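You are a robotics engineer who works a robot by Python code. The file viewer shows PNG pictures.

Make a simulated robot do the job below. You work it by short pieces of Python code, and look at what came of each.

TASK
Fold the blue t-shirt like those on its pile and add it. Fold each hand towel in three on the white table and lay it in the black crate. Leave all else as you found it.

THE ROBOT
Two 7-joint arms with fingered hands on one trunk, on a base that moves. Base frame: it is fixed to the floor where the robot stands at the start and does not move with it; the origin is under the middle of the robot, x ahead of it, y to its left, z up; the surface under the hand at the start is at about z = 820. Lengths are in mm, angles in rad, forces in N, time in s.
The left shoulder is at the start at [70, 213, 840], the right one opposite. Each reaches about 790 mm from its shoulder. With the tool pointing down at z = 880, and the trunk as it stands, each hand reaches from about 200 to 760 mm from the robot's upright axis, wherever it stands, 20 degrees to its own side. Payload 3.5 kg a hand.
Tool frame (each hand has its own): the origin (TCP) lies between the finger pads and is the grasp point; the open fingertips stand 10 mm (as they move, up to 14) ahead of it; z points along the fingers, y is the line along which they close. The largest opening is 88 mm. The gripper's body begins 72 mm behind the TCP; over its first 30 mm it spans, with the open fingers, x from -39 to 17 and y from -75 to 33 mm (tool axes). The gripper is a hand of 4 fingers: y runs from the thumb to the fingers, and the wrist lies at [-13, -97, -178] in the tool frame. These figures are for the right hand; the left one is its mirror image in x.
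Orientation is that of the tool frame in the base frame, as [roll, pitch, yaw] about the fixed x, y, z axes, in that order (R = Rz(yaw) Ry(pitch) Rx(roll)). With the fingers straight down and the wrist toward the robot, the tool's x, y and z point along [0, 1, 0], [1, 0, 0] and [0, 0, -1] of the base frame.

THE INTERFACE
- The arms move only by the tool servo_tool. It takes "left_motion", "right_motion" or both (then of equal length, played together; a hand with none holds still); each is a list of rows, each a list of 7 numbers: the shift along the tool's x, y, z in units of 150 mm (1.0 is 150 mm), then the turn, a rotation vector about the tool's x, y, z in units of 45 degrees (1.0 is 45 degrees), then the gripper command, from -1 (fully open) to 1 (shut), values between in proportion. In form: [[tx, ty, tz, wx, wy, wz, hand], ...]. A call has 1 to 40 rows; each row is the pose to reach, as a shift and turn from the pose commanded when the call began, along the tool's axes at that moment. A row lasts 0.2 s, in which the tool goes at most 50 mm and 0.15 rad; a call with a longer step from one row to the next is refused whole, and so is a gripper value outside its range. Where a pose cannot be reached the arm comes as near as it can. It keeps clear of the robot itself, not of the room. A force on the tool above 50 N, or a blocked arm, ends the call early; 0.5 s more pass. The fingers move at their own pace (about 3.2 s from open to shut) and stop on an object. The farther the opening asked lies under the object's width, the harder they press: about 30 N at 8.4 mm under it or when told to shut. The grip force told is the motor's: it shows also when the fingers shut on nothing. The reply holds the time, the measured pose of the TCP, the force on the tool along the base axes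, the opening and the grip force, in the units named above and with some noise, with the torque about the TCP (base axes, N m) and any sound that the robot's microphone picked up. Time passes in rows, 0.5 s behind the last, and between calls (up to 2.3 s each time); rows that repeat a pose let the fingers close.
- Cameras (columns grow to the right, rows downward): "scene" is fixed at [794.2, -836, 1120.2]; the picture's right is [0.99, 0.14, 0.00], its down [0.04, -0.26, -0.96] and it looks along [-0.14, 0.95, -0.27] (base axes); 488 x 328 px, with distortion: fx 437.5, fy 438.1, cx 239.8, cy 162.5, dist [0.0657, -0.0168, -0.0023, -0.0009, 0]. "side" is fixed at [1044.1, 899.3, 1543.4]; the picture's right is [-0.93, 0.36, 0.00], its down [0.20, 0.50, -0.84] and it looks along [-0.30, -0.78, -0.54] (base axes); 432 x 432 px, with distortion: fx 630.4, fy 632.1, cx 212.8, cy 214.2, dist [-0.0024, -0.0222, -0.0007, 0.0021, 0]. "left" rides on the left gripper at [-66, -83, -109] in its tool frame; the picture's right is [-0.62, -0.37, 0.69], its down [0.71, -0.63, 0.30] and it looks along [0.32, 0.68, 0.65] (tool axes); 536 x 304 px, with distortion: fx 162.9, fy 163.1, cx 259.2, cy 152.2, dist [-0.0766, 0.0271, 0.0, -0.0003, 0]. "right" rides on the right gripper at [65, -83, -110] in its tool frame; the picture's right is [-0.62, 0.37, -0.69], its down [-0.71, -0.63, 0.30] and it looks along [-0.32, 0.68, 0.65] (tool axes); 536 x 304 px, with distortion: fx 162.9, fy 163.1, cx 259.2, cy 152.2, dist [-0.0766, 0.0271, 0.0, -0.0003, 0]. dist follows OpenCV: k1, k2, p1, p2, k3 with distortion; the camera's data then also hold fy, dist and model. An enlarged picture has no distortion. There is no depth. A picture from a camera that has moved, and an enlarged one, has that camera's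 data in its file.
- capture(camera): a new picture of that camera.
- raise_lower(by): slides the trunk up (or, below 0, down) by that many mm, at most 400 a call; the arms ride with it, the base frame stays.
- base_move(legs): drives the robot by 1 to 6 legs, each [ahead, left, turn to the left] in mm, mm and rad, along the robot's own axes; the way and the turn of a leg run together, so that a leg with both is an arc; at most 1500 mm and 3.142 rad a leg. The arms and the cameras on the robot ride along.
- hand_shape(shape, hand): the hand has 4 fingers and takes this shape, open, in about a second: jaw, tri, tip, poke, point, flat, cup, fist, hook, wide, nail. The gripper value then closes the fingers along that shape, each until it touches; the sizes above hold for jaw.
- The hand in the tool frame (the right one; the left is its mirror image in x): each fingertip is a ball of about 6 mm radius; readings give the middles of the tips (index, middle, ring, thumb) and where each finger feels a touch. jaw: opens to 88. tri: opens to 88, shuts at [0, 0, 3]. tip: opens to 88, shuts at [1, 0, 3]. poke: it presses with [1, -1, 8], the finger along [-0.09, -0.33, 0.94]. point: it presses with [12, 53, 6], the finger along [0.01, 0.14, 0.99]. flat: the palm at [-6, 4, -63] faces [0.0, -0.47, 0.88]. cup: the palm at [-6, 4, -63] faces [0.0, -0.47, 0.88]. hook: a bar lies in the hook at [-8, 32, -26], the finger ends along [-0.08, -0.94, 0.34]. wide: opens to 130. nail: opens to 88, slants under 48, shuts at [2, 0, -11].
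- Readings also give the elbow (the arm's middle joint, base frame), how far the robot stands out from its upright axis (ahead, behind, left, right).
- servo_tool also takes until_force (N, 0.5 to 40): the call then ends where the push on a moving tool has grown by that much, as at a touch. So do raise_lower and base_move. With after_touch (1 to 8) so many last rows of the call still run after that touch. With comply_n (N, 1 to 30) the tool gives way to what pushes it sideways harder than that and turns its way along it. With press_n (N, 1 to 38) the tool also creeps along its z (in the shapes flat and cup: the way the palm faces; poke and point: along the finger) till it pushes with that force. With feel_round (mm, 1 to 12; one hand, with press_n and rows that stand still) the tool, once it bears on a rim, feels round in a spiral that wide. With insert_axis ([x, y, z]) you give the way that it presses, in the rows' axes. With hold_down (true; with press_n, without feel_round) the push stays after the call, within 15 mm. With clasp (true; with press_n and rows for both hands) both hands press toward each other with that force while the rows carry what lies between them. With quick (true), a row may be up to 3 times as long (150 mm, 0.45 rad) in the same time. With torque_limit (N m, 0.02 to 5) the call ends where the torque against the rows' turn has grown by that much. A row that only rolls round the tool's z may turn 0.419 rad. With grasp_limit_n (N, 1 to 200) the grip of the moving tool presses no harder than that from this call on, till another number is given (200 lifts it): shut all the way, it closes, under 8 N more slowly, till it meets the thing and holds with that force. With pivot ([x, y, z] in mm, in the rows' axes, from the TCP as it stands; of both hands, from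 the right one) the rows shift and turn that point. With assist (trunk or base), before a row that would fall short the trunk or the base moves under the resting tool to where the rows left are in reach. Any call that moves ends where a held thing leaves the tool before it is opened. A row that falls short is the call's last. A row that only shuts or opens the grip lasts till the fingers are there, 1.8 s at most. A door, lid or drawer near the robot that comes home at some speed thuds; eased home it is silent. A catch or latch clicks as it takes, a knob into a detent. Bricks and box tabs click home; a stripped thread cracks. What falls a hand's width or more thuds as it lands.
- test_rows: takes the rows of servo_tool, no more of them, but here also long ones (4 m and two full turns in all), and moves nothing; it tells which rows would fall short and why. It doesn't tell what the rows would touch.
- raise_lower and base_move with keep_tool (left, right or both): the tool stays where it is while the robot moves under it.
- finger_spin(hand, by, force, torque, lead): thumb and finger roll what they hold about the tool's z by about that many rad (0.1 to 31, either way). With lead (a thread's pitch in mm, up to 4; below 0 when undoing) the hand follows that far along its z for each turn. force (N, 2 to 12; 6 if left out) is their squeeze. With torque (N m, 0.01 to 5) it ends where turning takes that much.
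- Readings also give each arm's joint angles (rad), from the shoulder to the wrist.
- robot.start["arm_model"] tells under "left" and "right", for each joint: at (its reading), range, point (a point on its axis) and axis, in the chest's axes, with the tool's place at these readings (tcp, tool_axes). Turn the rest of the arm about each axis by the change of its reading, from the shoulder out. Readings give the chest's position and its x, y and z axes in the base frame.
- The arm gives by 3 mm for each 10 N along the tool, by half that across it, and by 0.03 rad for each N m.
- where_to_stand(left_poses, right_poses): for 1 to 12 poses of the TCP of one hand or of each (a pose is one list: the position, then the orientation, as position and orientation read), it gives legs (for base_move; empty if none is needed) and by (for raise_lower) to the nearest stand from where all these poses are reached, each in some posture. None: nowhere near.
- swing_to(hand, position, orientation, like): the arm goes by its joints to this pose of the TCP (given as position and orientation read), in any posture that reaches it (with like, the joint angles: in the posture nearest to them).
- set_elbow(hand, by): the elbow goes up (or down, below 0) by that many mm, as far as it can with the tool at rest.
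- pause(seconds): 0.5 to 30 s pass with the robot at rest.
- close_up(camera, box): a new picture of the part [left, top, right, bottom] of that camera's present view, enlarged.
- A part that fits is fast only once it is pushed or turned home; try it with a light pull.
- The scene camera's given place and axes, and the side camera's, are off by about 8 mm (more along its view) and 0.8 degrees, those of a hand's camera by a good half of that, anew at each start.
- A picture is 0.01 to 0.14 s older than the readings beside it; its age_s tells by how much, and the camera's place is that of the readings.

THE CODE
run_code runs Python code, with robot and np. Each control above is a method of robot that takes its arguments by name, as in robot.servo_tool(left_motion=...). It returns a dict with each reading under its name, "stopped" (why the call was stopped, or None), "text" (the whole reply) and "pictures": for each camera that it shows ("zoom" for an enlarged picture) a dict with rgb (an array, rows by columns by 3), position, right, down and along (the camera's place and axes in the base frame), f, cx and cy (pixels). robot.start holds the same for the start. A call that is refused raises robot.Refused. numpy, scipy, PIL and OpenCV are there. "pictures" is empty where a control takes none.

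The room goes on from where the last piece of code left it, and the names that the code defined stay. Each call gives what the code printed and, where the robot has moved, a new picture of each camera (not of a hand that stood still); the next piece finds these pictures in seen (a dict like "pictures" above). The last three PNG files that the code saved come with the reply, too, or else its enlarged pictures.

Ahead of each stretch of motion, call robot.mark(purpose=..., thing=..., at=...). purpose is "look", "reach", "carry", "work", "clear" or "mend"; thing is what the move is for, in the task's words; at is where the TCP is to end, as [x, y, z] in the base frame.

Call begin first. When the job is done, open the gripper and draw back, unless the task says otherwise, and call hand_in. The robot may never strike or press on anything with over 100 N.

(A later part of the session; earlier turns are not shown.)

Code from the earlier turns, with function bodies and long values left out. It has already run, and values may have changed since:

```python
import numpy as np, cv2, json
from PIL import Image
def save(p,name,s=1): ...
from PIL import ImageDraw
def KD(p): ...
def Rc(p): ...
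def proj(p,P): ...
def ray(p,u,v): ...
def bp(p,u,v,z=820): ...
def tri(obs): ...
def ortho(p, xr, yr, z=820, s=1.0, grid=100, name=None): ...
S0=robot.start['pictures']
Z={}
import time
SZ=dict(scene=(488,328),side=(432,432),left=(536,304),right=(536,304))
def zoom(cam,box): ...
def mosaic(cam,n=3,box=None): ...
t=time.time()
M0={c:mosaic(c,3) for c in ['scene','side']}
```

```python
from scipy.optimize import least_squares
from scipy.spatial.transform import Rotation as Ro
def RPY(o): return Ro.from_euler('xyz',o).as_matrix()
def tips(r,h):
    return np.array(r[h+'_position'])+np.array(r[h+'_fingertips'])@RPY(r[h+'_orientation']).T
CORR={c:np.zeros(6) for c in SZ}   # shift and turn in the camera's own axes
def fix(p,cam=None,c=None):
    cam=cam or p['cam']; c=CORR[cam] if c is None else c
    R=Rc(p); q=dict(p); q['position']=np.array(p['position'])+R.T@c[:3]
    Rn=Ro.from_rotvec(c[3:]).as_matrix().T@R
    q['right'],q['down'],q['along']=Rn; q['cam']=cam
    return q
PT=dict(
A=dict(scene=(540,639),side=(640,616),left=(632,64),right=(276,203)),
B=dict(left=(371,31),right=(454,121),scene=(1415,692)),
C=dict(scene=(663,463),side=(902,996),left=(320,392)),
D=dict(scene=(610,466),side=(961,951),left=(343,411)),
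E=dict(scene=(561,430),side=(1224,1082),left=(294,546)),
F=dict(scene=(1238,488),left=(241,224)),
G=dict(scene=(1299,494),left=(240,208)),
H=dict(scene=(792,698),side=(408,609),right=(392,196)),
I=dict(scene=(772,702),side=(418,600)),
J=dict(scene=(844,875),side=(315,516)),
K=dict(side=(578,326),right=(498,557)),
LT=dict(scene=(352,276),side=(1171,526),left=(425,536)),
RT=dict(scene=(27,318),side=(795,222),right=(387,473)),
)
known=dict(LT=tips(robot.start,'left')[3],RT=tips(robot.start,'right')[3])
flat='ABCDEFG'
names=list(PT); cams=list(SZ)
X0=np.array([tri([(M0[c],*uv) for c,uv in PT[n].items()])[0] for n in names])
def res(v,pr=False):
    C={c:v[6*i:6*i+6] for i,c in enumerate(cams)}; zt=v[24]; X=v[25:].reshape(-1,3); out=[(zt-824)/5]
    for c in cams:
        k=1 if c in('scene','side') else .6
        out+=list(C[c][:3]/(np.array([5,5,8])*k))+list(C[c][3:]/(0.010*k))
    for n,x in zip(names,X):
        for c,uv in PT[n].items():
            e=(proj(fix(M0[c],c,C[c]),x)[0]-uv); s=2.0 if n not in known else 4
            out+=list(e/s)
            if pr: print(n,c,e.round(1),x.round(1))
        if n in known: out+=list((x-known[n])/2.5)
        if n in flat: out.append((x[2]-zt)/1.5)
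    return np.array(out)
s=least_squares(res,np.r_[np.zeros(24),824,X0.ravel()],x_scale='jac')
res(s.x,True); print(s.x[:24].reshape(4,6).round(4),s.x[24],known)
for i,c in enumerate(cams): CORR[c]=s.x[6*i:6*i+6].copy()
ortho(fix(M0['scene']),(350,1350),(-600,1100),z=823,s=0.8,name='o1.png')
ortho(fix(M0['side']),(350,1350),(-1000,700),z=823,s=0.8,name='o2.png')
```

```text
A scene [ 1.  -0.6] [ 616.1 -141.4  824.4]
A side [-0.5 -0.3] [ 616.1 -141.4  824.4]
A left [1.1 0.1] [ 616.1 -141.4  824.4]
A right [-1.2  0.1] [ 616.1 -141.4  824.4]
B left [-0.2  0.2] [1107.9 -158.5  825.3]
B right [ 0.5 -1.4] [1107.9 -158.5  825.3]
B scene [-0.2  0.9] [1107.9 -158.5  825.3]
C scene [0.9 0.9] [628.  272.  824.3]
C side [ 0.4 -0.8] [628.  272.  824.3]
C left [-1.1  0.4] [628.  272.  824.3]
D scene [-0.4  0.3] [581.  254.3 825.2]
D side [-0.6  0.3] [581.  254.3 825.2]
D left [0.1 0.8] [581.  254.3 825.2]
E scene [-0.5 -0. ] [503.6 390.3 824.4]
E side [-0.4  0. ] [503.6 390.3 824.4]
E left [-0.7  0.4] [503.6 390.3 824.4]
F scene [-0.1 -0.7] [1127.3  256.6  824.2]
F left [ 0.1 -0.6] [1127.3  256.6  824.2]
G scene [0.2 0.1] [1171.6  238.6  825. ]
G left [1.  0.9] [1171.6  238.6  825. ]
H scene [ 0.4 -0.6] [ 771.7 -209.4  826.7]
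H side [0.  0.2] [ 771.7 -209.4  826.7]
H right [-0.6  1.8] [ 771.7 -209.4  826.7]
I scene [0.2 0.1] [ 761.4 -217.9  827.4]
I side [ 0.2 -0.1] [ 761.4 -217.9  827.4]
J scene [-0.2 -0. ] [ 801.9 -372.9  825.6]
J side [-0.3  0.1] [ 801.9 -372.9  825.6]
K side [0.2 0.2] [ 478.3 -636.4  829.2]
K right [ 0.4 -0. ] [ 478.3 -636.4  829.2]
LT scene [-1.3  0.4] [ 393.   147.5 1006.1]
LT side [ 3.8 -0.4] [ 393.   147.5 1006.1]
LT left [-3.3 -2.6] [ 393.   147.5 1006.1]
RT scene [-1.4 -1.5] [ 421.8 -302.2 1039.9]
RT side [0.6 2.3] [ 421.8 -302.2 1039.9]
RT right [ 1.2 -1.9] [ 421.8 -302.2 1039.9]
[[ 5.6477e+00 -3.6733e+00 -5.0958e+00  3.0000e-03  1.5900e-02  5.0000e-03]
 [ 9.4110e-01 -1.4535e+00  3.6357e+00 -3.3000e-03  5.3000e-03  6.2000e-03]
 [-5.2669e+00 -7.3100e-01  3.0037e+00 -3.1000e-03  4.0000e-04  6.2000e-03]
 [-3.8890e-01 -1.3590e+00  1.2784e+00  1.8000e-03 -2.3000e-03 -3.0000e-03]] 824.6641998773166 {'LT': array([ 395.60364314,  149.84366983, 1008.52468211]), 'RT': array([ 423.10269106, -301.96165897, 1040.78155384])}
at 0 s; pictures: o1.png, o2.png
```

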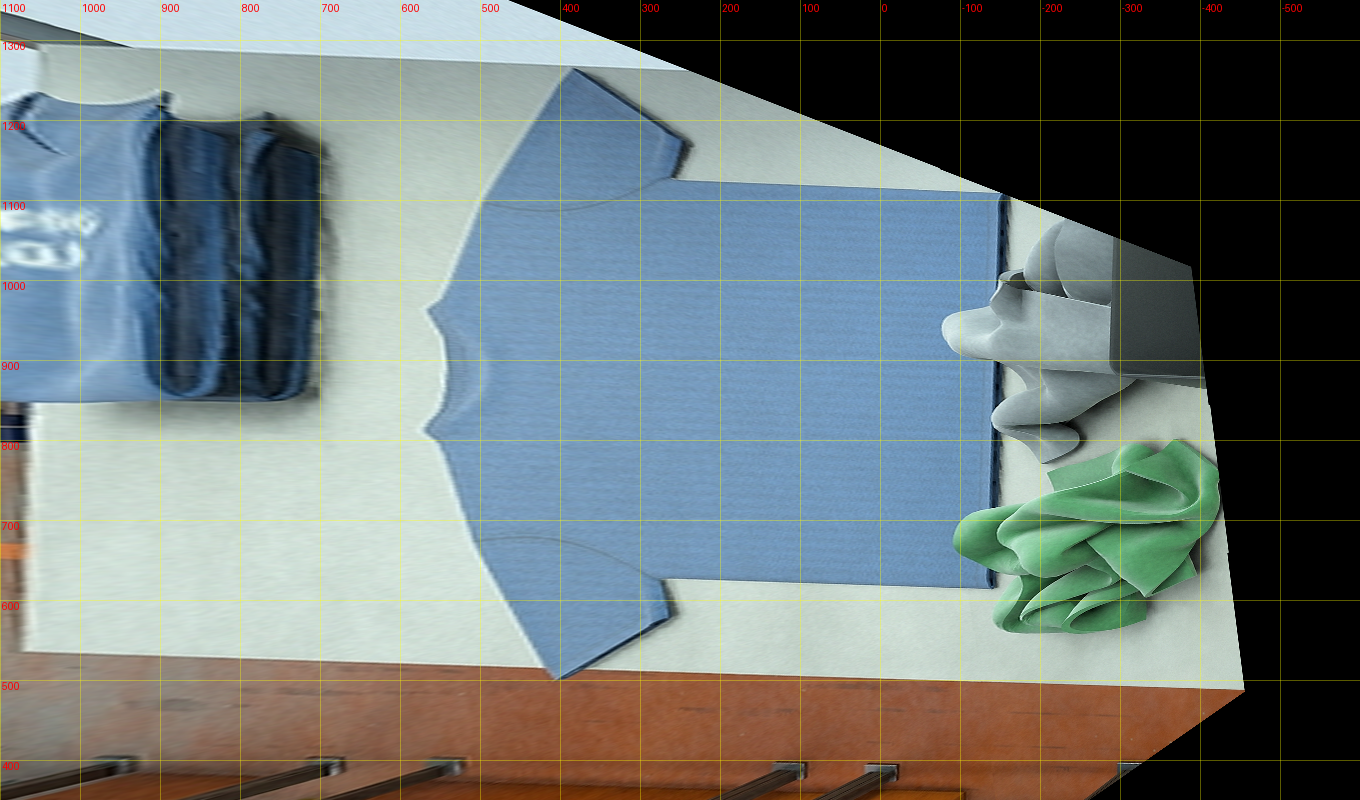

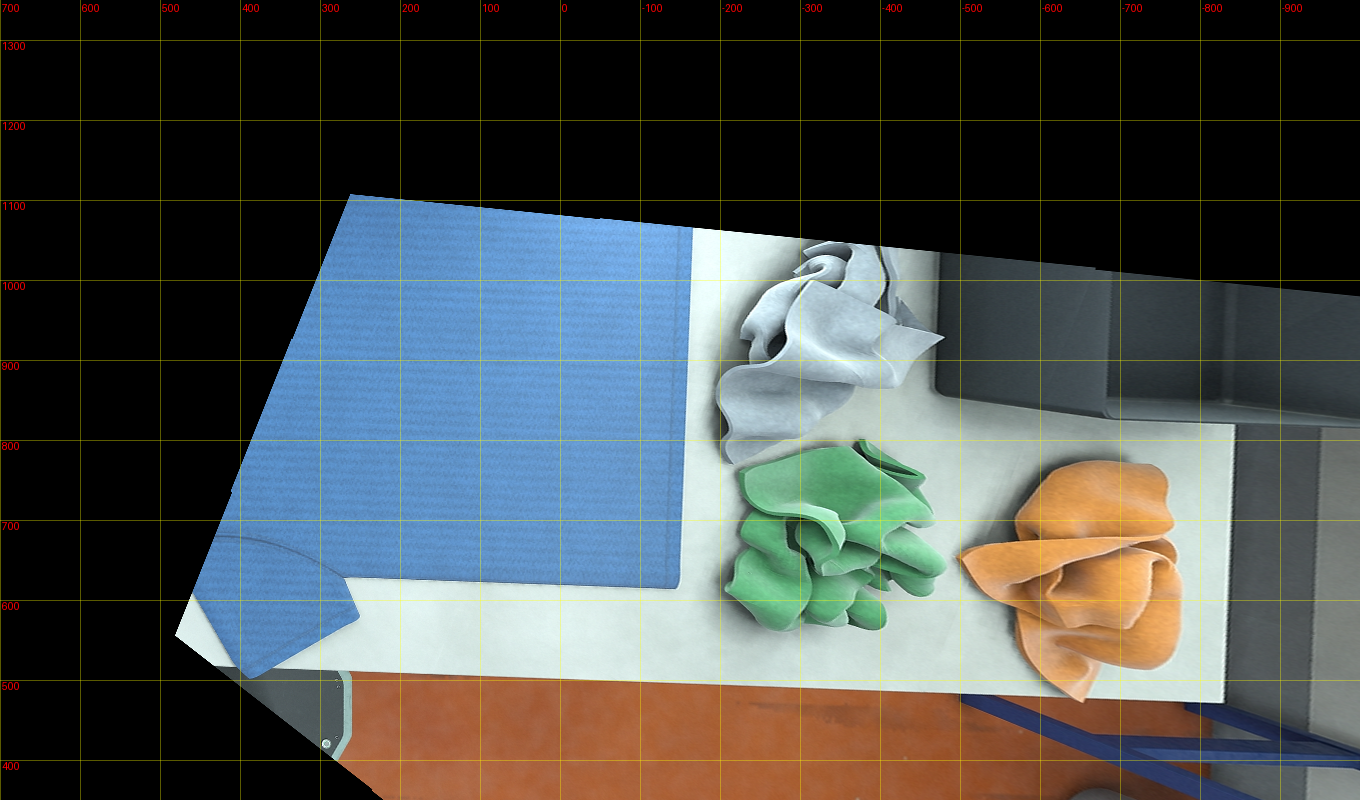

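```python
zl=zoom('left',[150,215,310,304]); zl['cam']='left'; save(zl,'z1.png',2)
zr=zoom('right',[180,215,400,304]); zr['cam']='right'; save(zr,'z2.png',2)
F0={c:fix(M0[c]) for c in M0}
for y in (0,100,150): 
    d=ray(F0['scene'],57,610);o=F0['scene']['position'];print('chest',(o+d*(y-o[1])/d[1]).round())
for y in (0,-100,-150): 
    d=ray(F0['side'],1205,640);o=F0['side']['position'];print('chest',(o+d*(y-o[1])/d[1]).round())
for z in (200,250,300,350): print('base',bp(F0['side'],1078,932,z).round(),bp(F0['side'],1190,897,z).round())
pl=fix(S0['left'],'left'); print('foot L',bp(pl,277,268,30).round(),bp(pl,180,297,30).round())
print('foot R',bp(F0['right'],330,499,30).round(),bp(F0['right'],500,567,30).round())
pa=fix(Z['a'],'scene');pb=fix(Z['b'],'scene')
print(bp(pa,300,239,821).round(),bp(pa,85,229,821).round(),bp(pb,330,250,821).round())
def aty(p,u,v,y):
    d=ray(p,u,v);o=p['position'];return o+d*(y-o[1])/d[1]
for y in (720,): print([aty(pa,u/2,v/2,y).round() for u,v in [(600,478),(500,398),(500,320),(140,345),(130,425)]],[aty(pb,u/2,v/2,y).round() for u,v in [(680,490),(670,400),(740,355),(400,335)]])
for z in (860,865,870): print(z,[bp(pa,u/2,v/2,z).round() for u,v in [(180,145),(900,152)]],bp(pb,500/2,167/2,z).round())
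```

```text
chest [201.   0. 767.]
chest [129. 100. 724.]
chest [ 94. 150. 703.]
chest [217.   0. 792.]
chest [ 125. -100.  708.]
chest [  79. -150.  666.]
base [  47. -284.  200.] [ -99. -286.  200.]
base [  84. -240.  250.] [ -57. -242.  250.]
base [ 121. -196.  300.] [ -14. -198.  300.]
base [ 158. -152.  350.] [  28. -154.  350.]
foot L [567. 983.  30.] [ 892. 2559.   30.]
foot R [ 516. -761.   30.] [  663. -1656.    30.]
[959. 716. 821.] [859. 728. 821.] [1157.  711.  821.]
[array([960., 720., 820.]), array([935., 720., 839.]), array([934., 720., 858.]), array([850., 720., 850.]), array([849., 720., 830.])] [array([1163.,  720.,  822.]), array([1159.,  720.,  843.]), array([1174.,  720.,  854.]), array([1097.,  720.,  857.])]
860 [array([867., 980., 860.]), array([1063.,  991.,  860.])] [1167.  970.  860.]
865 [array([866., 946., 865.]), array([1058.,  956.,  865.])] [1160.  936.  865.]
870 [array([865., 911., 870.]), array([1053.,  922.,  870.])] [1153.  902.  870.]
at 0 s; pictures: z1.png, z2.png
```

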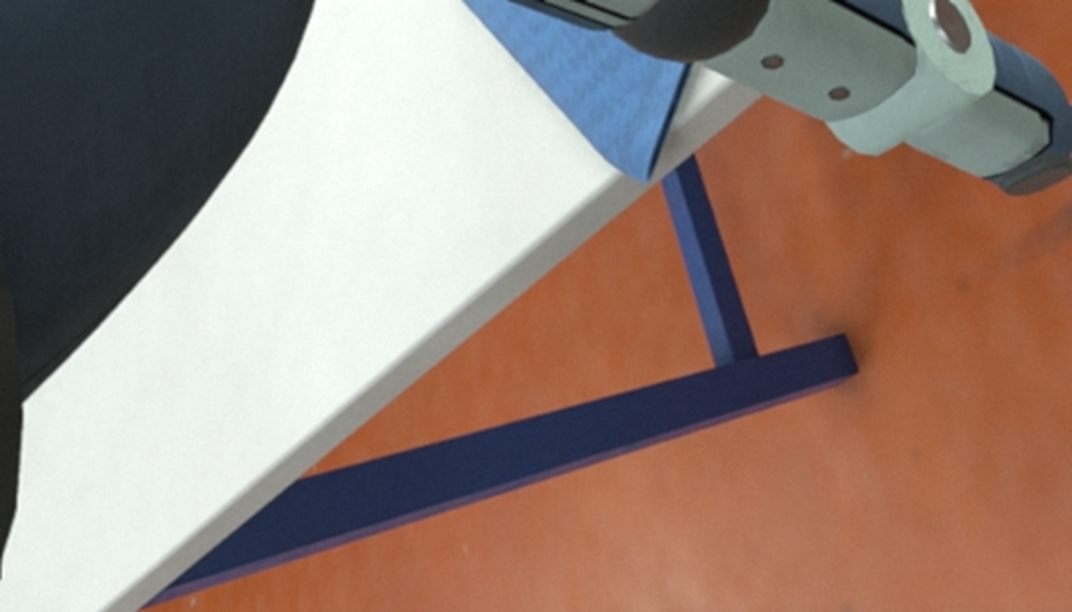

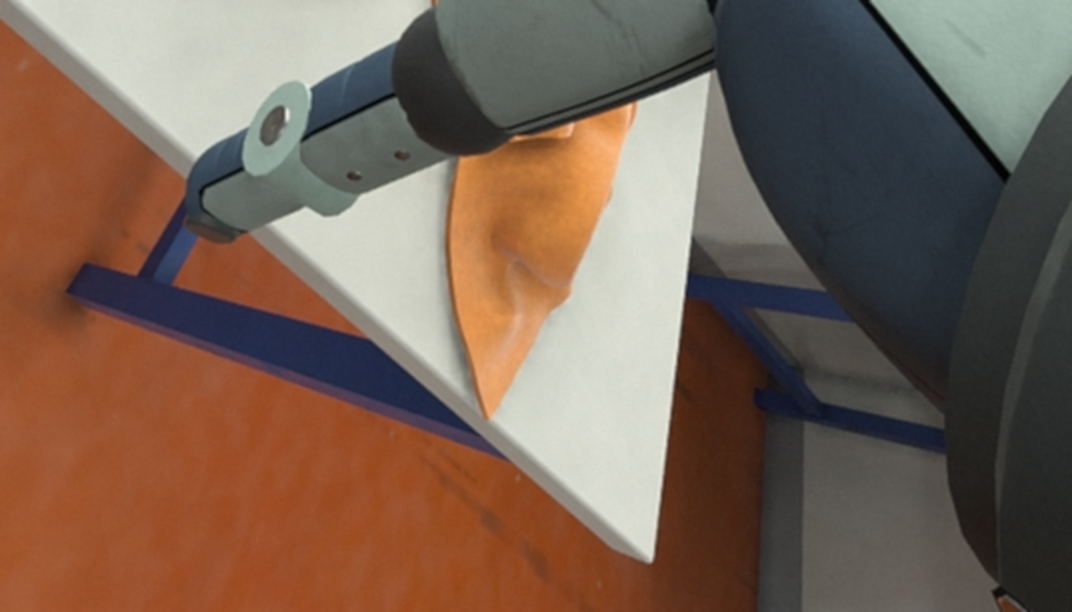

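```python
from scipy.spatial.transform import Slerp
from scipy.interpolate import PchipInterpolator, CubicSpline
AM=robot.start['arm_model']; R=robot.start
HS=('left','right')
def fk(h,q,pts=False):
    m=AM[h]; Rm=np.eye(3); t=np.zeros(3); P=[]
    for i in range(7):
        p=np.array(m['point'][i]); a=np.array(m['axis'][i]); a=a/np.linalg.norm(a)
        P.append(Rm@p+t)
        Ri=Ro.from_rotvec(a*(q[i]-m['at'][i])).as_matrix()
        t=Rm@(p-Ri@p)+t; Rm=Rm@Ri
    T=Rm@np.array(m['tcp'])+t; Rt=Rm@np.array(m['tool_axes']).T
    return (T,Rt,np.array(P)) if pts else (T,Rt)
def Rz(a): return Ro.from_euler('z',a).as_matrix()
RD=np.array([[0,1,0],[1,0,0],[0,0,-1.]]).T
def ori(yaw=0,tilt=0,side=0):
    """degrees. yaw: thumb->fingers direction from +x; tilt>0: fingers point forward (along that direction); side>0: fingers point to its left"""
    return Rz(np.radians(yaw))@Ro.from_euler('y',-np.radians(tilt)).as_matrix()@Ro.from_euler('x',np.radians(side)).as_matrix()@RD
def ik(h,P,Rt,stand,q0=None,n=1):
    x,y,th,zc=stand; Rb=Rz(th); Pc=Rb.T@(np.array(P,float)-[x,y,zc]); Rc_=Rb.T@Rt
    lo,hi=np.array(AM[h]['range']).T; lo=lo+.03; hi=hi-.03
    best=None; rs=np.random.RandomState(0)
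    for k in range(n):
        s0=np.clip(np.array(q0 if q0 is not None else R[h+'_joint angles']),lo+1e-3,hi-1e-3) if k==0 else rs.uniform(lo,hi)
        def f(q):
            T,Rr=fk(h,q); return np.r_[T-Pc,200*Ro.from_matrix(Rr@Rc_.T).as_rotvec(),0.5*(q-s0)]
        s=least_squares(f,s0,bounds=(lo,hi),max_nfev=60)
        e=np.linalg.norm(s.fun[:6])
        if best is None or e<best[0]: best=(e,s.x)
        if e<1: break
    return best
for h in HS: print(fk(h,R[h+'_joint angles'])[0]+R['chest position'],R[h+'_position'])
print(ori(0,30).round(2),ori(0,0,30).round(2))
SO=np.array([862,-150.]); SU=np.array([.9995,-.033]); SV=np.array([.033,.9995])
def sh(u,v,z=830): return np.r_[SO+u*SU+v*SV,z]
for zc in (1000,1100,1200):
  for x in (0,100,200):
    st=(x,110,0,zc)
    print(zc,x,[round(ik('left',sh(u,515),ori(0),st,n=3)[0]) for u in (-520,-340,-80,100)],[round(ik('right',sh(u,25),ori(0),st,n=3)[0]) for u in (-400,-215,-35)])
```

```text
[ 441.95045113  150.51851249 1011.78677787] [444.4, 150.4, 1009.2]
[ 470.72902634 -300.91429002 1043.24859855] [473.3, -301.1, 1041.0]
[[ 0.    0.87  0.5 ]
 [ 1.    0.    0.  ]
 [ 0.    0.5  -0.87]] [[ 0.    1.    0.  ]
 [ 0.87  0.    0.5 ]
 [ 0.5   0.   -0.87]]
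1000 0 [26, 0, 34, 181] [0, 0, 55]
1000 100 [90, 0, 0, 97] [32, 0, 0]
1000 200 [123, 41, 0, 18] [101, 0, 0]
1100 0 [14, 0, 41, 193] [0, 0, 63]
1100 100 [75, 0, 0, 106] [20, 0, 0]
1100 200 [93, 29, 0, 24] [91, 0, 0]
1200 0 [0, 0, 62, 215] [0, 0, 84]
1200 100 [16, 0, 0, 128] [0, 0, 3]
1200 200 [32, 0, 0, 45] [26, 0, 0]
at 0 s; pictures: none, as the robot has not moved
```

```python
for zc in (1140,1190,1240):
  for x in (90,130,170):
    st=(x,120,-.033,zc)
    print(zc,x,[round(ik('left',sh(u,518,z),ori(-2),st,n=3)[0]) for u,z in ((-320,830),(-500,850),(-300,980),(-110,840))],[round(ik('right',sh(u,25,z),ori(-2),st,n=3)[0]) for u,z in ((-210,830),(-390,850),(-300,900),(-220,840))])
  for x in (330,370):
    st=(x,120,-.033,zc)
    print(' far',zc,x,[round(ik('left',sh(u,518,z),ori(-2),st,n=3)[0]) for u,z in ((165,830),(-50,980),(-270,840))],[round(ik('right',sh(u,25,z),ori(-2),st,n=3)[0]) for u,z in ((35,830),(-150,840))])
```

```text
1140 90 [0, 55, 0, 0] [0, 0, 0, 0]
1140 130 [0, 74, 0, 0] [0, 22, 0, 0]
1140 170 [0, 84, 0, 0] [0, 51, 0, 0]
 far 1140 330 [0, 0, 59] [0, 0]
 far 1140 370 [0, 0, 76] [0, 17]
1190 90 [0, 28, 0, 0] [0, 0, 0, 0]
1190 130 [0, 45, 0, 0] [0, 0, 0, 0]
1190 170 [0, 53, 0, 0] [0, 23, 0, 0]
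 far 1190 330 [0, 0, 29] [0, 0]
 far 1190 370 [0, 0, 43] [0, 0]
1240 90 [0, 0, 0, 0] [0, 0, 0, 0]
1240 130 [0, 6, 0, 0] [0, 0, 0, 0]
1240 170 [0, 15, 0, 0] [0, 0, 0, 0]
 far 1240 330 [0, 0, 0] [0, 0]
 far 1240 370 [0, 0, 3] [0, 0]
at 0 s; pictures: none, as the robot has not moved
```

```python
CMD={}; G={'left':-1.,'right':-1.}
def gw(w): return float(np.clip(1-2*w/88,-1,1))
def sync(r,hs=HS,keepR=False):
    for h in hs:
        P=np.array(r[h+'_position'],float); Rm=RPY(r[h+'_orientation'])
        if keepR and h in CMD and Ro.from_matrix(Rm@CMD[h][1].T).magnitude()<0.03: Rm=CMD[h][1]
        CMD[h]=(P,Rm)
def show(r,hs=HS):
    print('t',r['time_s'],'stop',r['stopped'],'base',r['robot x, y, heading'],'chest z',r['chest position'][2])
    for h in hs: print(' ',h,r[h+'_position'],'F',r[h+'_wrist_force'],'w',r[h+'_grip_width'],'gf',r[h+'_finger_force'],'elb',r[h+'_elbow'])
    ex=[l for l in r['text'].split('\n') if not any(l.startswith(k) for k in ('left_','right_','time_s','trunk tr','robot x','stands out','chest '))]
    if ex: print('  ',' | '.join(ex))
def did(r):
    global R; R=r; sync(r); show(r); return r
sync(R)
def path(h,wps,v=160.,w=0.55):
    """wps: list of (pos, rot or None, opening or None); gives knots"""
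    P=[CMD[h][0]];Q=[CMD[h][1]];g=[G[h]]
    for p,q,o in wps:
        P.append(P[-1] if p is None else np.array(p,float)); Q.append(Q[-1] if q is None else q); g.append(g[-1] if o is None else gw(o))
    dt=[max(np.linalg.norm(P[i+1]-P[i])/v,Ro.from_matrix(Q[i+1]@Q[i].T).magnitude()/w,0.05) for i in range(len(wps))]
    return np.array(P),Q,np.array(g),np.array(dt)
def plan(left=None,right=None,v=160.,w=0.55,hold=0,ease=0.35):
    W={h:x for h,x in (('left',left),('right',right)) if x is not None}
    K={h:path(h,x,v,w) for h,x in W.items()}
    if len({len(x) for x in W.values()})==1:
        dt=np.max([K[h][3] for h in K],0); T={h:np.r_[0,np.cumsum(dt)] for h in K}
    else:
        tot=max(K[h][3].sum() for h in K); T={h:np.r_[0,np.cumsum(K[h][3])]*tot/K[h][3].sum() for h in K}
    tot=max(T[h][-1] for h in T); n=max(1,int(np.ceil(tot/0.2)))
    while True:
        s=np.arange(1,n+1)/n; s=s-ease*np.sin(2*np.pi*s)/(2*np.pi); out={}; ok=True
        for h,(P,Q,g,_) in K.items():
            t=np.clip(s*T[h][-1],0,T[h][-1])
            p=PchipInterpolator(T[h],P)(t); q=Slerp(T[h],Ro.from_matrix(Q))(t).as_matrix()
            gg=g[np.clip(np.searchsorted(T[h],t-1e-9),1,len(g)-1)]
            pp=np.vstack([P[0],p]); qq=Ro.from_matrix(np.concatenate([[Q[0]],q]))
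            if np.linalg.norm(np.diff(pp,axis=0),axis=1).max()>48 or (qq[1:]*qq[:-1].inv()).magnitude().max()>0.14: ok=False
            out[h]=[(a,b,c) for a,b,c in zip(p,q,gg)]; out[h]+=[out[h][-1]]*hold
        if ok: return out
        n+=1
def rows(h,poses):
    P0,R0=CMD[h]
    return [[*map(float,R0.T@(p-P0)/150),*map(float,Ro.from_matrix(R0.T@q).as_rotvec()/(np.pi/4)),float(g)] for p,q,g in poses]
def test(pl):
    n=len(next(iter(pl.values()))); idx=np.unique(np.linspace(0,n-1,min(n,40)).round().astype(int))
    r=robot.test_rows(**{h+'_motion':rows(h,[x[i] for i in idx]) for h,x in pl.items()}); print(n,'rows:',r['text']); return r
def run(pl,quiet=False,**kw):
    global R
    n=len(next(iter(pl.values()))); k=int(np.ceil(n/40)); ed=np.linspace(0,n,k+1).round().astype(int)
    for a,b in zip(ed[:-1],ed[1:]):
        r=robot.servo_tool(**{h+'_motion':rows(h,x[a:b]) for h,x in pl.items()},**kw); R=r; bad=False
        for h,x in pl.items():
            p,q,g=x[b-1]; G[h]=g; CMD[h]=(p,q)
            e=np.linalg.norm(np.array(r[h+'_position'])-p)
            if r['stopped'] or 'press_n' in kw or e>6:
                sync(r,[h],keepR=True)
                if 'press_n' in kw or r['stopped']: CMD[h]=(CMD[h][0]-np.array([0,0,0.3*max(0,r[h+'_wrist_force'][2])]),CMD[h][1])
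                if e>6 and 'press_n' not in kw and not r['stopped']: print('OFF',h,round(e,1)); bad=True
        if r['stopped'] or bad: break
    if not quiet or r['stopped'] or bad: show(r,list(pl))
    return r
def go(left=None,right=None,v=160.,w=0.55,hold=0,ease=0.35,quiet=False,**kw): return run(plan(left,right,v,w,hold,ease),quiet,**kw)
def stay(hs,n,o=None): return {h:[(CMD[h][0],CMD[h][1],G[h] if o is None else gw(o))]*n for h in hs}
robot.mark(purpose='reach',thing='blue t-shirt',at=[544,270,1009])
t=time.time()
did(robot.raise_lower(by=400,keep_tool='both'));print(time.time()-t)
did(robot.base_move(legs=[[100,120,-0.031]]));print(time.time()-t)
print(R['left_joint angles'],R['right_joint angles'])
```

```text
t 2.2 stop None base [-0.7, 0.5, -0.002] chest z 946.3
  left [444.7, 150.3, 1008.3] F [0.2, 0.1, 0.0] w 87.7 gf 0.0 elb [160.0, 341.1, 1197.8]
  right [473.4, -301.2, 1040.2] F [0.0, -0.1, 0.2] w 87.7 gf 0.1 elb [183.9, -144.9, 1211.0]
   right hand out of reach, approached as far as the arm can: row 1
4.671017646789551
t 5.3 stop None base [100.0, 125.1, -0.033] chest z 946.3
  left [549.6, 257.9, 1009.3] F [0.0, -0.1, 0.2] w 87.7 gf 0.0 elb [271.1, 455.9, 1198.0]
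  right [565.5, -194.4, 1041.1] F [0.0, 0.0, 0.1] w 87.7 gf 0.1 elb [253.8, -43.0, 1223.9]
9.842596769332886
[2.854, 0.532, 1.045, 1.908, 1.229, -0.449, -0.26] [2.899, -0.262, -0.894, 1.658, -1.047, -0.614, 0.234]
at 5 s; pictures: scene, right, left, side
```

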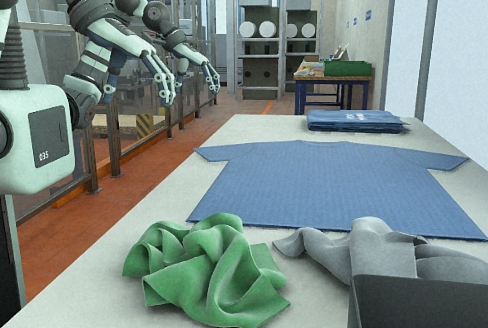

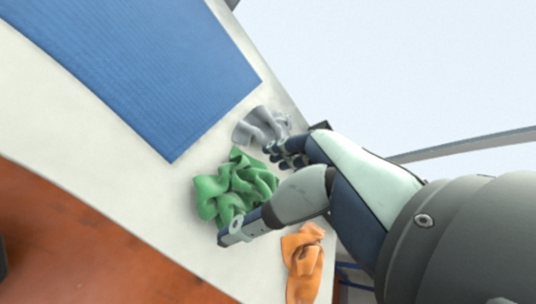

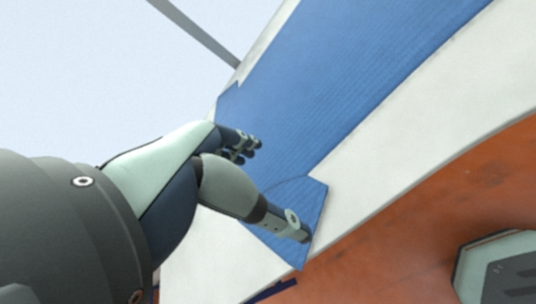

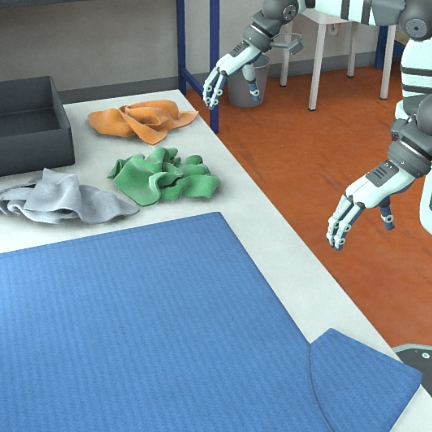

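```python
def cur(cam):
    p=robot.capture(camera=cam)['pictures'][cam]; p['cam']=cam; return p
z=zoom('scene',[0,0,240,328]); z['cam']='scene'; save(z,'z1.png',2.5)
ps=fix(seen['scene'],'scene')
for y in (25,125,225): print(y,'col',aty(ps,22,300,y).round(),aty(ps,13,200,y).round(),'chest',aty(ps,75,172,y).round(),aty(ps,35,195,y).round())
for q in ([2.854,0.532,1.045,1.908,1.229,-0.449,-0.26],): print(fk('left',q,True)[2].round())
print(fk('right',R['right_joint angles'],True)[2].round())
O=ori(-2)
test(plan([(sh(-325,518,880),O,40),(sh(-325,518,830),O,40),(sh(-500,518,850),O,0),(sh(-300,518,980),O,0),(sh(-110,518,840),O,0)],
 [(sh(-212,25,880),O,40),(sh(-212,25,830),O,40),(sh(-390,25,850),O,0),(sh(-300,25,900),O,0),(sh(-220,25,840),O,0)]))
```

```text
25 col [169.  25. 531.] [181.  25. 784.] chest [331.  25. 854.] [234.  25. 798.]
125 col [ 96. 125. 463.] [109. 125. 744.] chest [277. 125. 823.] [168. 125. 760.]
225 col [ 23. 225. 394.] [ 37. 225. 705.] chest [223. 225. 792.] [103. 225. 722.]
[[ 68. 146.   0.]
 [ 68. 213.   0.]
 [ 90. 258.  73.]
 [157. 341. 252.]
 [278. 155. 276.]
 [342. 163. 242.]
 [375. 163. 198.]]
[[  68. -145.    0.]
 [  68. -213.    0.]
 [  88. -190.   83.]
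 [ 155. -158.  279.]
 [ 304. -324.  298.]
 [ 372. -314.  275.]
 [ 405. -314.  231.]]
36 rows: left hand would fall short: row 15, 16, 17, 18, 19, 20, 21 (row 15: joint 4 at its end (1 is at the shoulder); short by 46.0 mm and 0.0 rad; another posture of the arm reaches the last pose; with assist the robot looks for a place from which the rows are in reach)
right hand would fall short: row 17, 18 (row 17: joint 4 at its end (1 is at the shoulder); short by 10.0 mm and 0.0 rad; another posture of the arm reaches the last pose; with assist the robot looks for a place from which the rows are in reach)
left fingertips at the last pose, as now bent (base frame): [[817.0, 365.0, 838.0], [819.0, 379.0, 837.0], [819.0, 393.0, 840.0], [719.0, 373.0, 839.0]]
right fingertips at the last pose, as now bent (base frame): [[691.0, -114.0, 839.0], [692.0, -128.0, 838.0], [691.0, -142.0, 841.0], [592.0, -116.0, 840.0]]
at 5 s; pictures: scene, side, z1.png
```

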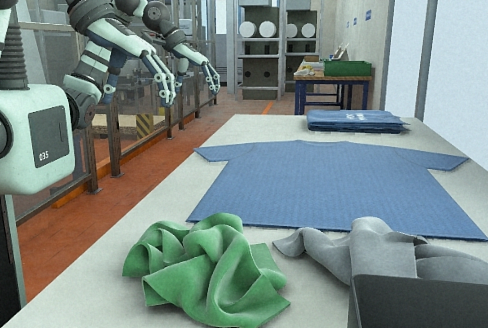

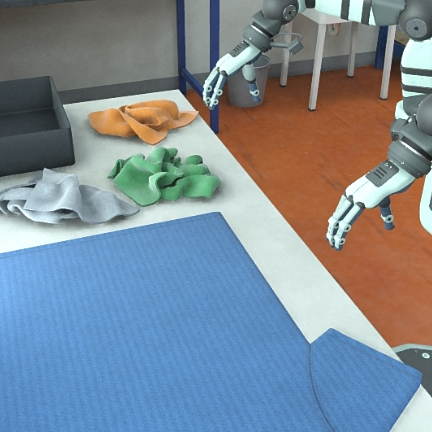

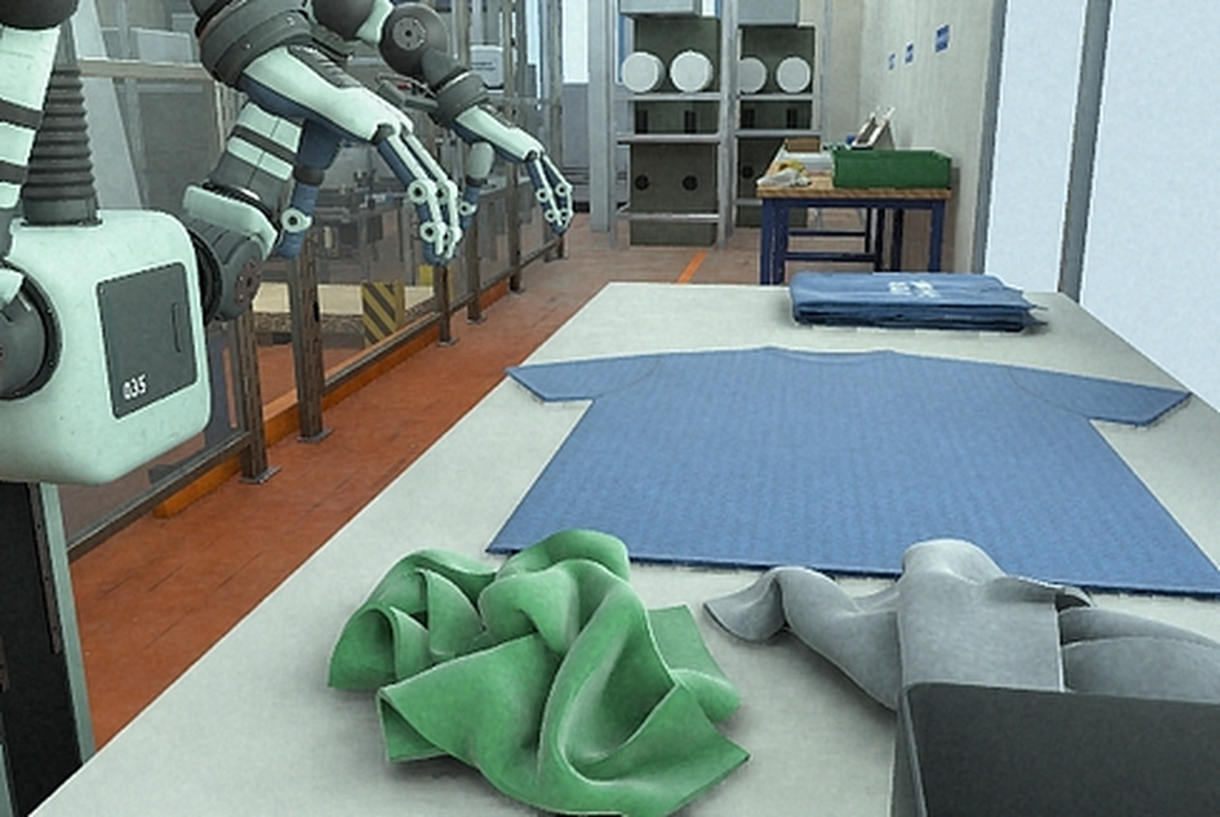

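```python
def sols(h,P,Rt,stand,n=25):
    x,y,th,zc=stand; Rb=Rz(th); Pc=Rb.T@(np.array(P,float)-[x,y,zc]); Rc_=Rb.T@Rt
    lo,hi=np.array(AM[h]['range']).T; rs=np.random.RandomState(1); out=[]
    for k in range(n):
        s0=rs.uniform(lo,hi)
        def f(q):
            T,Rr=fk(h,q); return np.r_[T-Pc,200*Ro.from_matrix(Rr@Rc_.T).as_rotvec(),0.3*(q-s0)]
        s=least_squares(f,s0,bounds=(lo,hi),max_nfev=50)
        if np.linalg.norm(s.fun[:6])<1: out.append(s.x)
    out.sort(key=lambda q:q[0])
    return out
np.set_printoptions(suppress=True,linewidth=170,precision=3)
for zc in (946,1100,1200):
  for h,P in (('right',sh(-212,25)),('right',R['right_position']),('left',sh(-445,518,850))):
    S=sols(h,P,O,(100,125,-.033,zc),14); print(zc,h,np.round(P))
    for q in S[::max(1,len(S)//4)]+S[-1:]: print('   ',q.round(2),fk(h,q,True)[2][3].round())
```

```text
946 right [ 651. -118.  830.]
    [-0.83  2.43 -2.2   1.79  1.    0.05 -0.53] [ 256. -387.  149.]
    [-0.78  2.46 -2.29  1.8   0.94  0.02 -0.5 ] [ 253. -381.  160.]
    [ 1.8   0.8   1.72  1.7   1.46  0.3  -0.71] [ 287. -405.   57.]
    [ 2.42  0.64  0.75  1.8   0.86 -0.01 -0.47] [ 249. -373.  173.]
    [ 2.51 -0.39 -0.58  1.83 -0.66 -0.07  0.24] [ 253. -116.  211.]
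    [ 2.52  0.52  0.53  1.83  0.66 -0.07 -0.38] [ 240. -347.  201.]
    [ 2.52  0.52  0.53  1.83  0.66 -0.07 -0.38] [ 240. -347.  201.]
946 right [ 566. -194. 1041.]
    [-0.33  2.37 -2.17  1.55  1.42 -0.42 -0.89] [ 158. -401.  211.]
    [-0.3   2.38 -2.22  1.56  1.39 -0.44 -0.88] [ 153. -399.  215.]
    [-0.2   2.44 -2.42  1.6   1.23 -0.53 -0.81] [ 136. -387.  230.]
    [ 2.77  0.78  1.03  1.53  1.47 -0.39 -0.9 ] [ 163. -403.  207.]
    [ 2.79 -0.29 -1.03  1.6  -1.2  -0.54  0.31] [ 180. -151.  268.]
    [ 2.9   0.73  0.81  1.58  1.3  -0.49 -0.84] [ 143. -393.  224.]
    [ 2.97  0.68  0.67  1.61  1.19 -0.55 -0.8 ] [ 132. -384.  234.]
    [ 2.97  0.68  0.67  1.61  1.19 -0.55 -0.8 ] [ 132. -384.  234.]
946 left [434. 382. 850.]
1100 right [ 651. -118.  830.]
    [-1.15  2.44 -2.34  1.79  0.7   0.35 -0.56] [ 295. -386.   80.]
    [-1.06  2.53 -2.51  1.8   0.58  0.31 -0.48] [ 299. -368.  104.]
    [ 1.25  0.84  1.93  1.72  1.21  0.64 -0.93] [ 277. -414.  -58.]
    [ 2.04  0.65  0.71  1.8   0.63  0.32 -0.52] [ 297. -377.   93.]
    [ 2.17 -0.29 -0.42  1.82 -0.43  0.27  0.19] [ 319. -139.  141.]
    [ 2.18  0.45  0.39  1.82  0.39  0.26 -0.35] [ 305. -331.  135.]
1100 right [ 566. -194. 1041.]
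    [-0.52  2.09 -2.21  2.01  1.24 -0.06 -0.67] [ 166. -457.  137.]
    [-0.46  2.11 -2.29  2.01  1.19 -0.08 -0.65] [ 161. -454.  145.]
    [ 2.27  1.12  1.42  1.98  1.47  0.02 -0.71] [ 190. -465.   97.]
    [ 2.64 -0.35 -0.91  2.04 -0.95 -0.15 -0.03] [ 220. -134.  242.]
    [ 2.73  1.    0.77  2.02  1.14 -0.1  -0.64] [ 157. -450.  154.]
    [ 2.86 -0.12 -0.56  2.07 -0.52 -0.23 -0.15] [ 172. -194.  277.]
    [ 2.86 -0.12 -0.56  2.07 -0.52 -0.23 -0.15] [ 172. -194.  277.]
1100 left [434. 382. 850.]
1200 right [ 651. -118.  830.]
    [ 0.91  0.8   2.04  1.6   0.86  0.75 -1.29] [ 254. -406. -126.]
    [ 1.18  0.83  1.64  1.61  0.77  0.65 -1.1 ] [ 273. -411.  -81.]
    [ 1.81  0.55  0.59  1.65  0.38  0.42 -0.55] [ 327. -353.   39.]
    [ 1.9  -0.2  -0.33  1.66 -0.27  0.39  0.19] [ 352. -163.   70.]
    [ 1.93 -0.08 -0.19  1.66 -0.17  0.37  0.07] [ 354. -194.   78.]
    [ 1.93 -0.08 -0.19  1.66 -0.17  0.37  0.07] [ 354. -194.   78.]
1200 right [ 566. -194. 1041.]
    [-0.7   2.01 -2.33  2.12  1.05  0.19 -0.67] [ 176. -471.   99.]
    [-0.66  2.03 -2.38  2.12  1.02  0.18 -0.66] [ 175. -469.  105.]
    [ 1.61  1.21  1.87  2.08  1.44  0.31 -0.75] [ 197. -479.   15.]
    [ 2.43 -0.29 -0.82  2.13 -0.87  0.15 -0.13] [ 270. -148.  208.]
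    [ 2.57  1.07  0.63  2.13  0.94  0.17 -0.64] [ 173. -463.  120.]
    [ 2.74  0.21 -0.29  2.16 -0.14  0.07 -0.34] [ 204. -283.  254.]
    [ 2.74  0.21 -0.29  2.16 -0.14  0.07 -0.34] [ 204. -283.  254.]
1200 left [434. 382. 850.]
    [ 0.5   1.49  1.95  2.48  0.41  0.95 -1.26] [101. 505. -38.]
    [ 0.79  1.5   1.64  2.48  0.39  0.95 -1.26] [105. 505. -33.]
    [ 1.38  1.49  1.03  2.48  0.33  0.95 -1.25] [114. 505. -24.]
    [ 1.86  0.23 -0.51  2.48 -1.19  0.96 -1.14] [347. 295.  58.]
    [ 1.93  1.41  0.41  2.48  0.22  0.95 -1.24] [133. 502.  -4.]
    [ 1.93  1.41  0.41  2.48  0.22  0.95 -1.24] [133. 502.  -4.]
at 5 s; pictures: none, as the robot has not moved
```

```python
PL=sh(-322,520,880); PR=sh(-212,28,880)
robot.mark(purpose='reach',thing='blue t-shirt',at=PL.round().tolist())
go([(PL,O,42)],[(PR,O,42)],v=140)
did(robot.raise_lower(by=270,keep_tool='both'))
print(R['left_joint angles'],R['right_joint angles'],R['left_fingertips'],R['right_fingertips'])
```

```text
t 7.9 stop None base [100.0, 125.1, -0.033] chest z 946.2
  left [557.5, 381.0, 880.4] F [0.0, -0.3, -0.2] w 42.2 gf 0.1 elb [265.9, 564.9, 1105.1]
  right [650.7, -114.7, 881.0] F [-0.1, 0.0, 0.1] w 42.2 gf 0.0 elb [312.0, -36.0, 1197.9]
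   left joints allow a turn about the tool's z of: [3.665, -2.443] | right joints allow a turn about the tool's z of: [0.175, -1.571]
t 12.5 stop None base [100.0, 125.1, -0.033] chest z 1217.1
  left [557.7, 380.2, 879.4] F [0.0, 0.1, 0.1] w 42.2 gf 0.1 elb [346.1, 571.0, 1258.9]
  right [650.7, -114.9, 879.8] F [-0.1, 0.1, 0.1] w 42.2 gf 0.1 elb [440.2, -50.9, 1321.1]
[1.969, 1.031, 0.592, 2.154, 0.48, 0.658, -0.794] [2.028, -0.204, -0.295, 1.768, -0.271, 0.38, 0.157] [[-4.8, 26.6, 2.8], [9.1, 26.9, 2.9], [22.6, 28.1, -0.5], [0.4, -28.5, 1.8]] [[4.9, 26.8, 3.1], [-8.7, 26.7, 3.2], [-22.6, 27.3, 0.4], [0.2, -27.6, 2.1]]
at 12 s; pictures: scene, right, left, side
```

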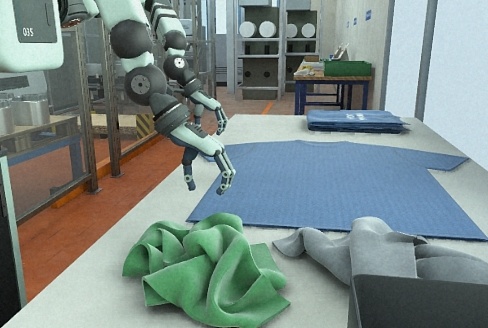

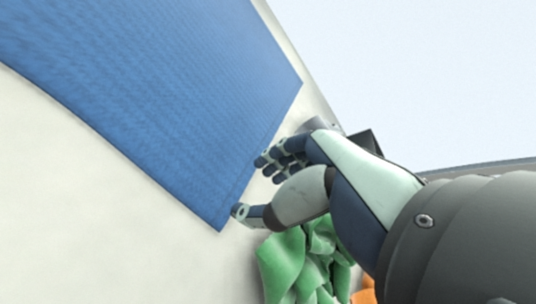

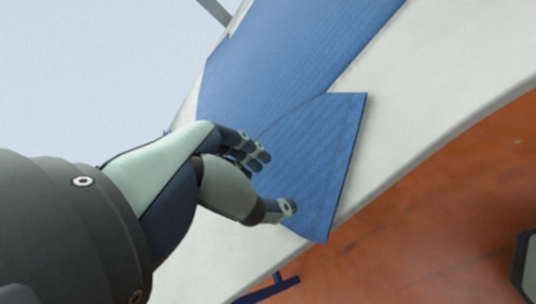

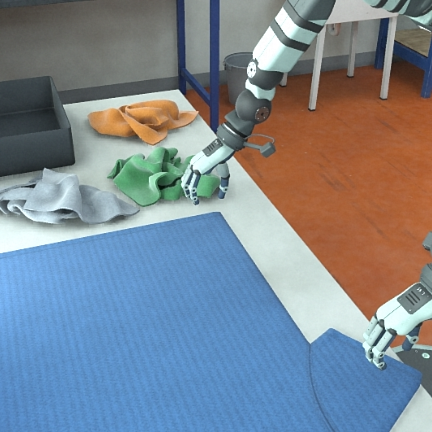

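```python
def marks(I,xr,yr,s,pts,col=(255,0,0)):
    d=ImageDraw.Draw(I)
    for p in pts:
        u,v=(yr[1]-p[1])*s,(xr[1]-p[0])*s; d.ellipse([u-6*s,v-6*s,u+6*s,v+6*s],outline=col,width=2)
    return I
def local(h,half=130,z=824,s=2.5,c=None,pic=None):
    p=fix(pic or cur(h),h); c=R[h+'_position'] if c is None else c
    xr=(c[0]-half,c[0]+half); yr=(c[1]-half,c[1]+half)
    return marks(ortho(p,xr,yr,z=z,s=s,grid=50),xr,yr,s,tips(R,h))
def hcat(ims,name):
    H=max(i.height for i in ims); o=Image.new('RGB',(sum(i.width for i in ims),H)); x=0
    for i in ims: o.paste(i,(x,0)); x+=i.width
    o.save(name)
hcat([local('left'),local('right')],'h.png')
for h in HS:
    z=zoom(h,[200,100,380,270]);z['cam']=h;save(z,f'z{h}.png',1.5)
ps=fix(zoom('scene',[150,130,270,210]),'scene');pd=fix(zoom('side',[160,140,260,240]),'side')
def over(p,pts,s=2):
    I=Image.fromarray(p['rgb'].astype(np.uint8)); I=I.resize((int(I.width*s),int(I.height*s)),Image.LANCZOS); d=ImageDraw.Draw(I)
    if len(pts):
      for i,(u,v) in enumerate((proj(p,pts)+.5)*s): d.ellipse([u-4,v-4,u+4,v+4],outline=(255,0,0),width=2); d.text((u+6,v-5),str(i),fill=(255,0,0))
    return I
T=np.vstack([tips(R,h) for h in HS])
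hcat([over(ps,T,1.5),over(pd,T,1.5)],'h2.png'); hcat([local('left'),local('right')],'h.png')
```

```text
at 12 s; pictures: zright.png, h2.png, h.png
```

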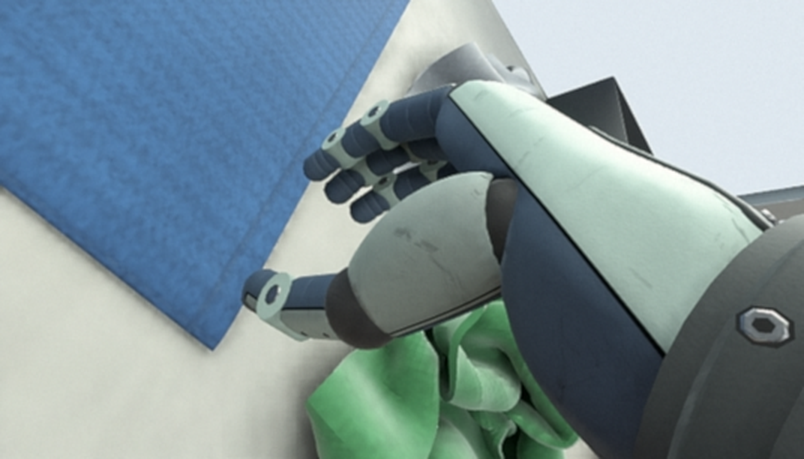

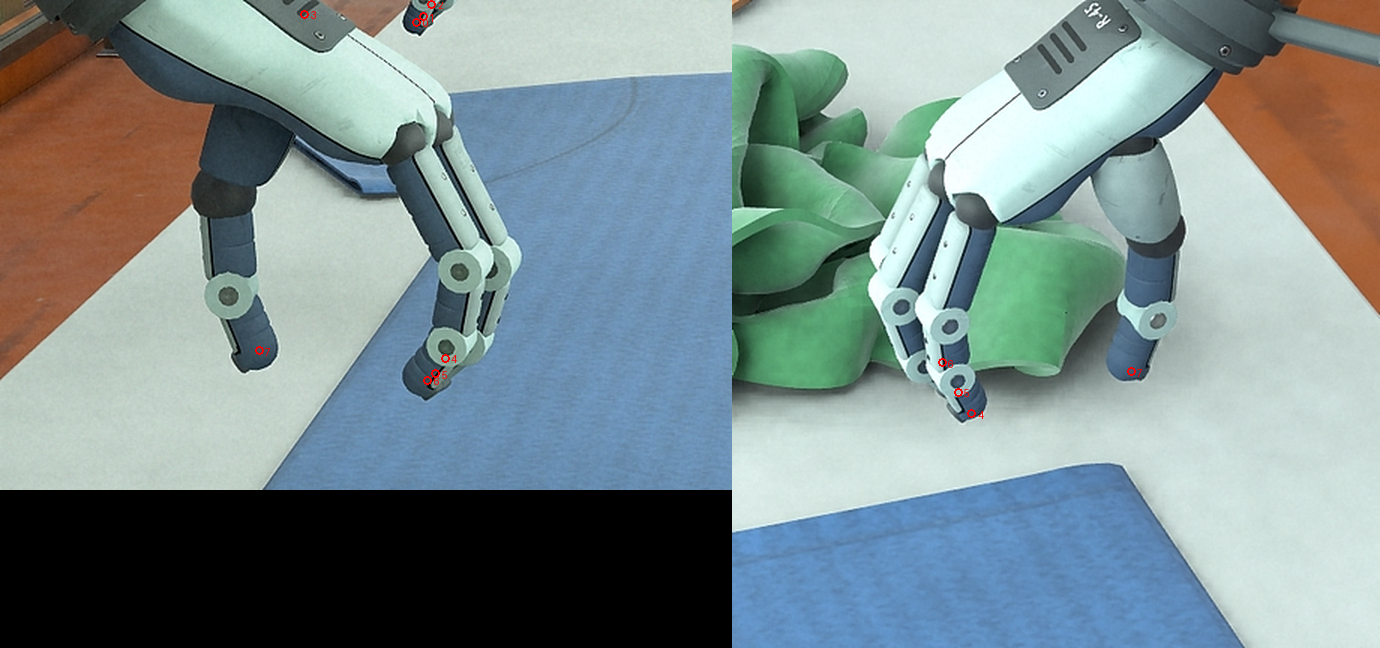

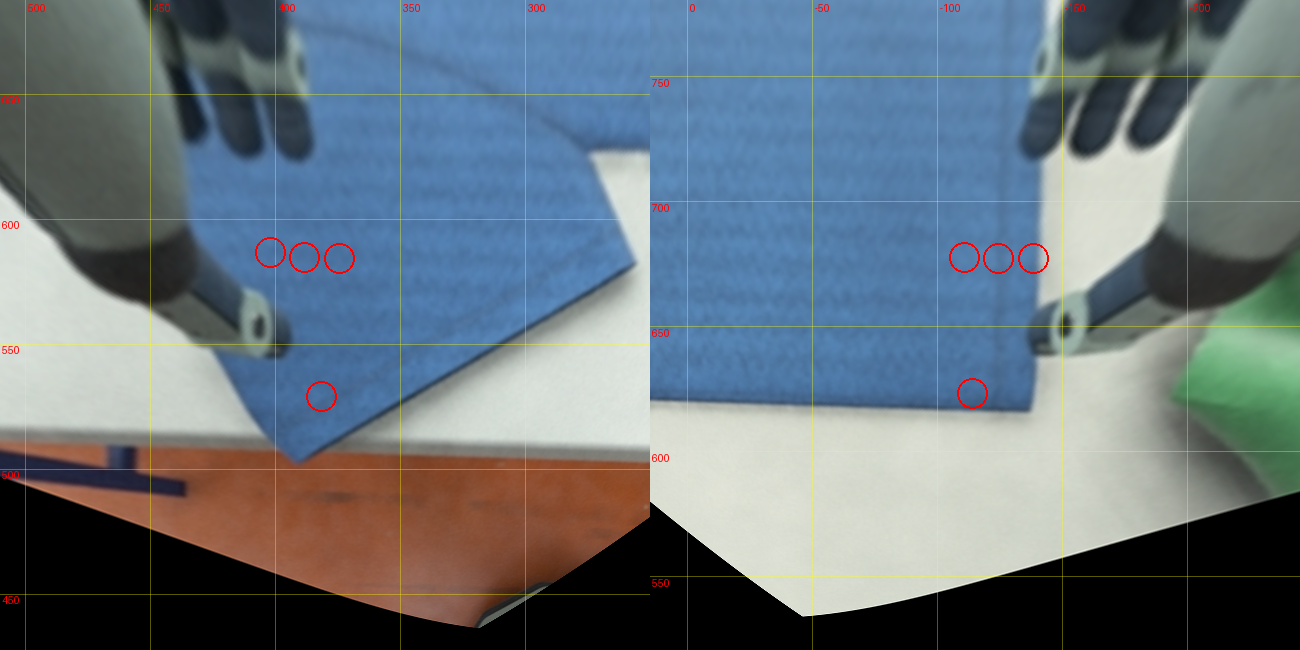

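```python
robot.mark(purpose='reach',thing='blue t-shirt',at=[559,381,832])
go([([559,381,839],O,42)],[([654,-112,839],O,42)],v=90)
r=run(stay(HS,5),press_n=7); print(r['text'])
```

```text
t 13.5 stop None base [100.0, 125.1, -0.033] chest z 1216.4
  left [558.5, 381.5, 839.7] F [0.2, 0.0, 0.2] w 42.2 gf 0.0 elb [359.9, 563.8, 1237.9]
  right [653.6, -111.6, 839.5] F [-0.1, 0.0, 0.1] w 42.2 gf 0.0 elb [451.0, -66.0, 1290.1]
   left joints allow a turn about the tool's z of: [3.665, -4.363] | right joints allow a turn about the tool's z of: [2.269, -1.396]
t 14.7 stop None base [100.0, 125.1, -0.033] chest z 1216.6
  left [558.6, 381.3, 831.4] F [0.8, 0.4, 7.1] w 42.2 gf 0.0 elb [364.0, 561.1, 1233.0]
  right [654.3, -111.7, 829.7] F [-0.5, 0.1, 5.2] w 42.2 gf 0.2 elb [453.9, -67.0, 1278.8]
   left joints allow a turn about the tool's z of: [3.665, -4.363] | right joints allow a turn about the tool's z of: [2.094, -1.396]
time_s: 14.7
left_position: [558.6, 381.3, 831.4]
left_orientation: [3.136, -0.002, 1.538]
left_wrist_force: [0.8, 0.4, 7.1]
left_mean force: [0.14, 0.13, 1.74]
left_moment: [0.0, 0.02, 0.0]
left_grip_width: 42.2
left_finger_force: 0.0
left_shape: jaw
left_fingertips: [[-4.8, 26.6, 2.8], [9.1, 26.9, 2.9], [22.6, 28.1, -0.5], [0.4, -28.5, 1.8]]
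left_joint angles: [1.796, 0.974, 0.567, 2.044, 0.262, 0.696, -0.901]
left_elbow: [364.0, 561.1, 1233.0]
right_position: [654.3, -111.7, 829.7]
right_orientation: [3.135, -0.002, 1.531]
right_wrist_force: [-0.5, 0.1, 5.2]
right_mean force: [-0.06, 0.04, 1.16]
right_moment: [0.01, -0.09, 0.01]
right_grip_width: 42.2
right_finger_force: 0.2
right_shape: jaw
right_fingertips: [[4.9, 26.8, 3.1], [-8.7, 26.7, 3.2], [-22.6, 27.3, 0.4], [0.2, -27.6, 2.1]]
right_joint angles: [1.88, -0.143, -0.222, 1.648, -0.171, 0.415, 0.15]
right_elbow: [453.9, -67.0, 1278.8]
left joints allow a turn about the tool's z of: [3.665, -4.363]
right joints allow a turn about the tool's z of: [2.094, -1.396]
trunk travel left (down, up): [-780.0, 60.0]
robot x, y, heading: [100.0, 125.1, -0.033]
stands out: [620.0, 260.0, 530.0, 270.0]
chest position: [103.8, 121.1, 1216.6]
chest axes: [[0.9996, -0.029, -0.0017], [0.029, 0.9996, -0.0008], [0.0017, 0.0008, 1.0]]
at 15 s; pictures: scene, right, left, side
```

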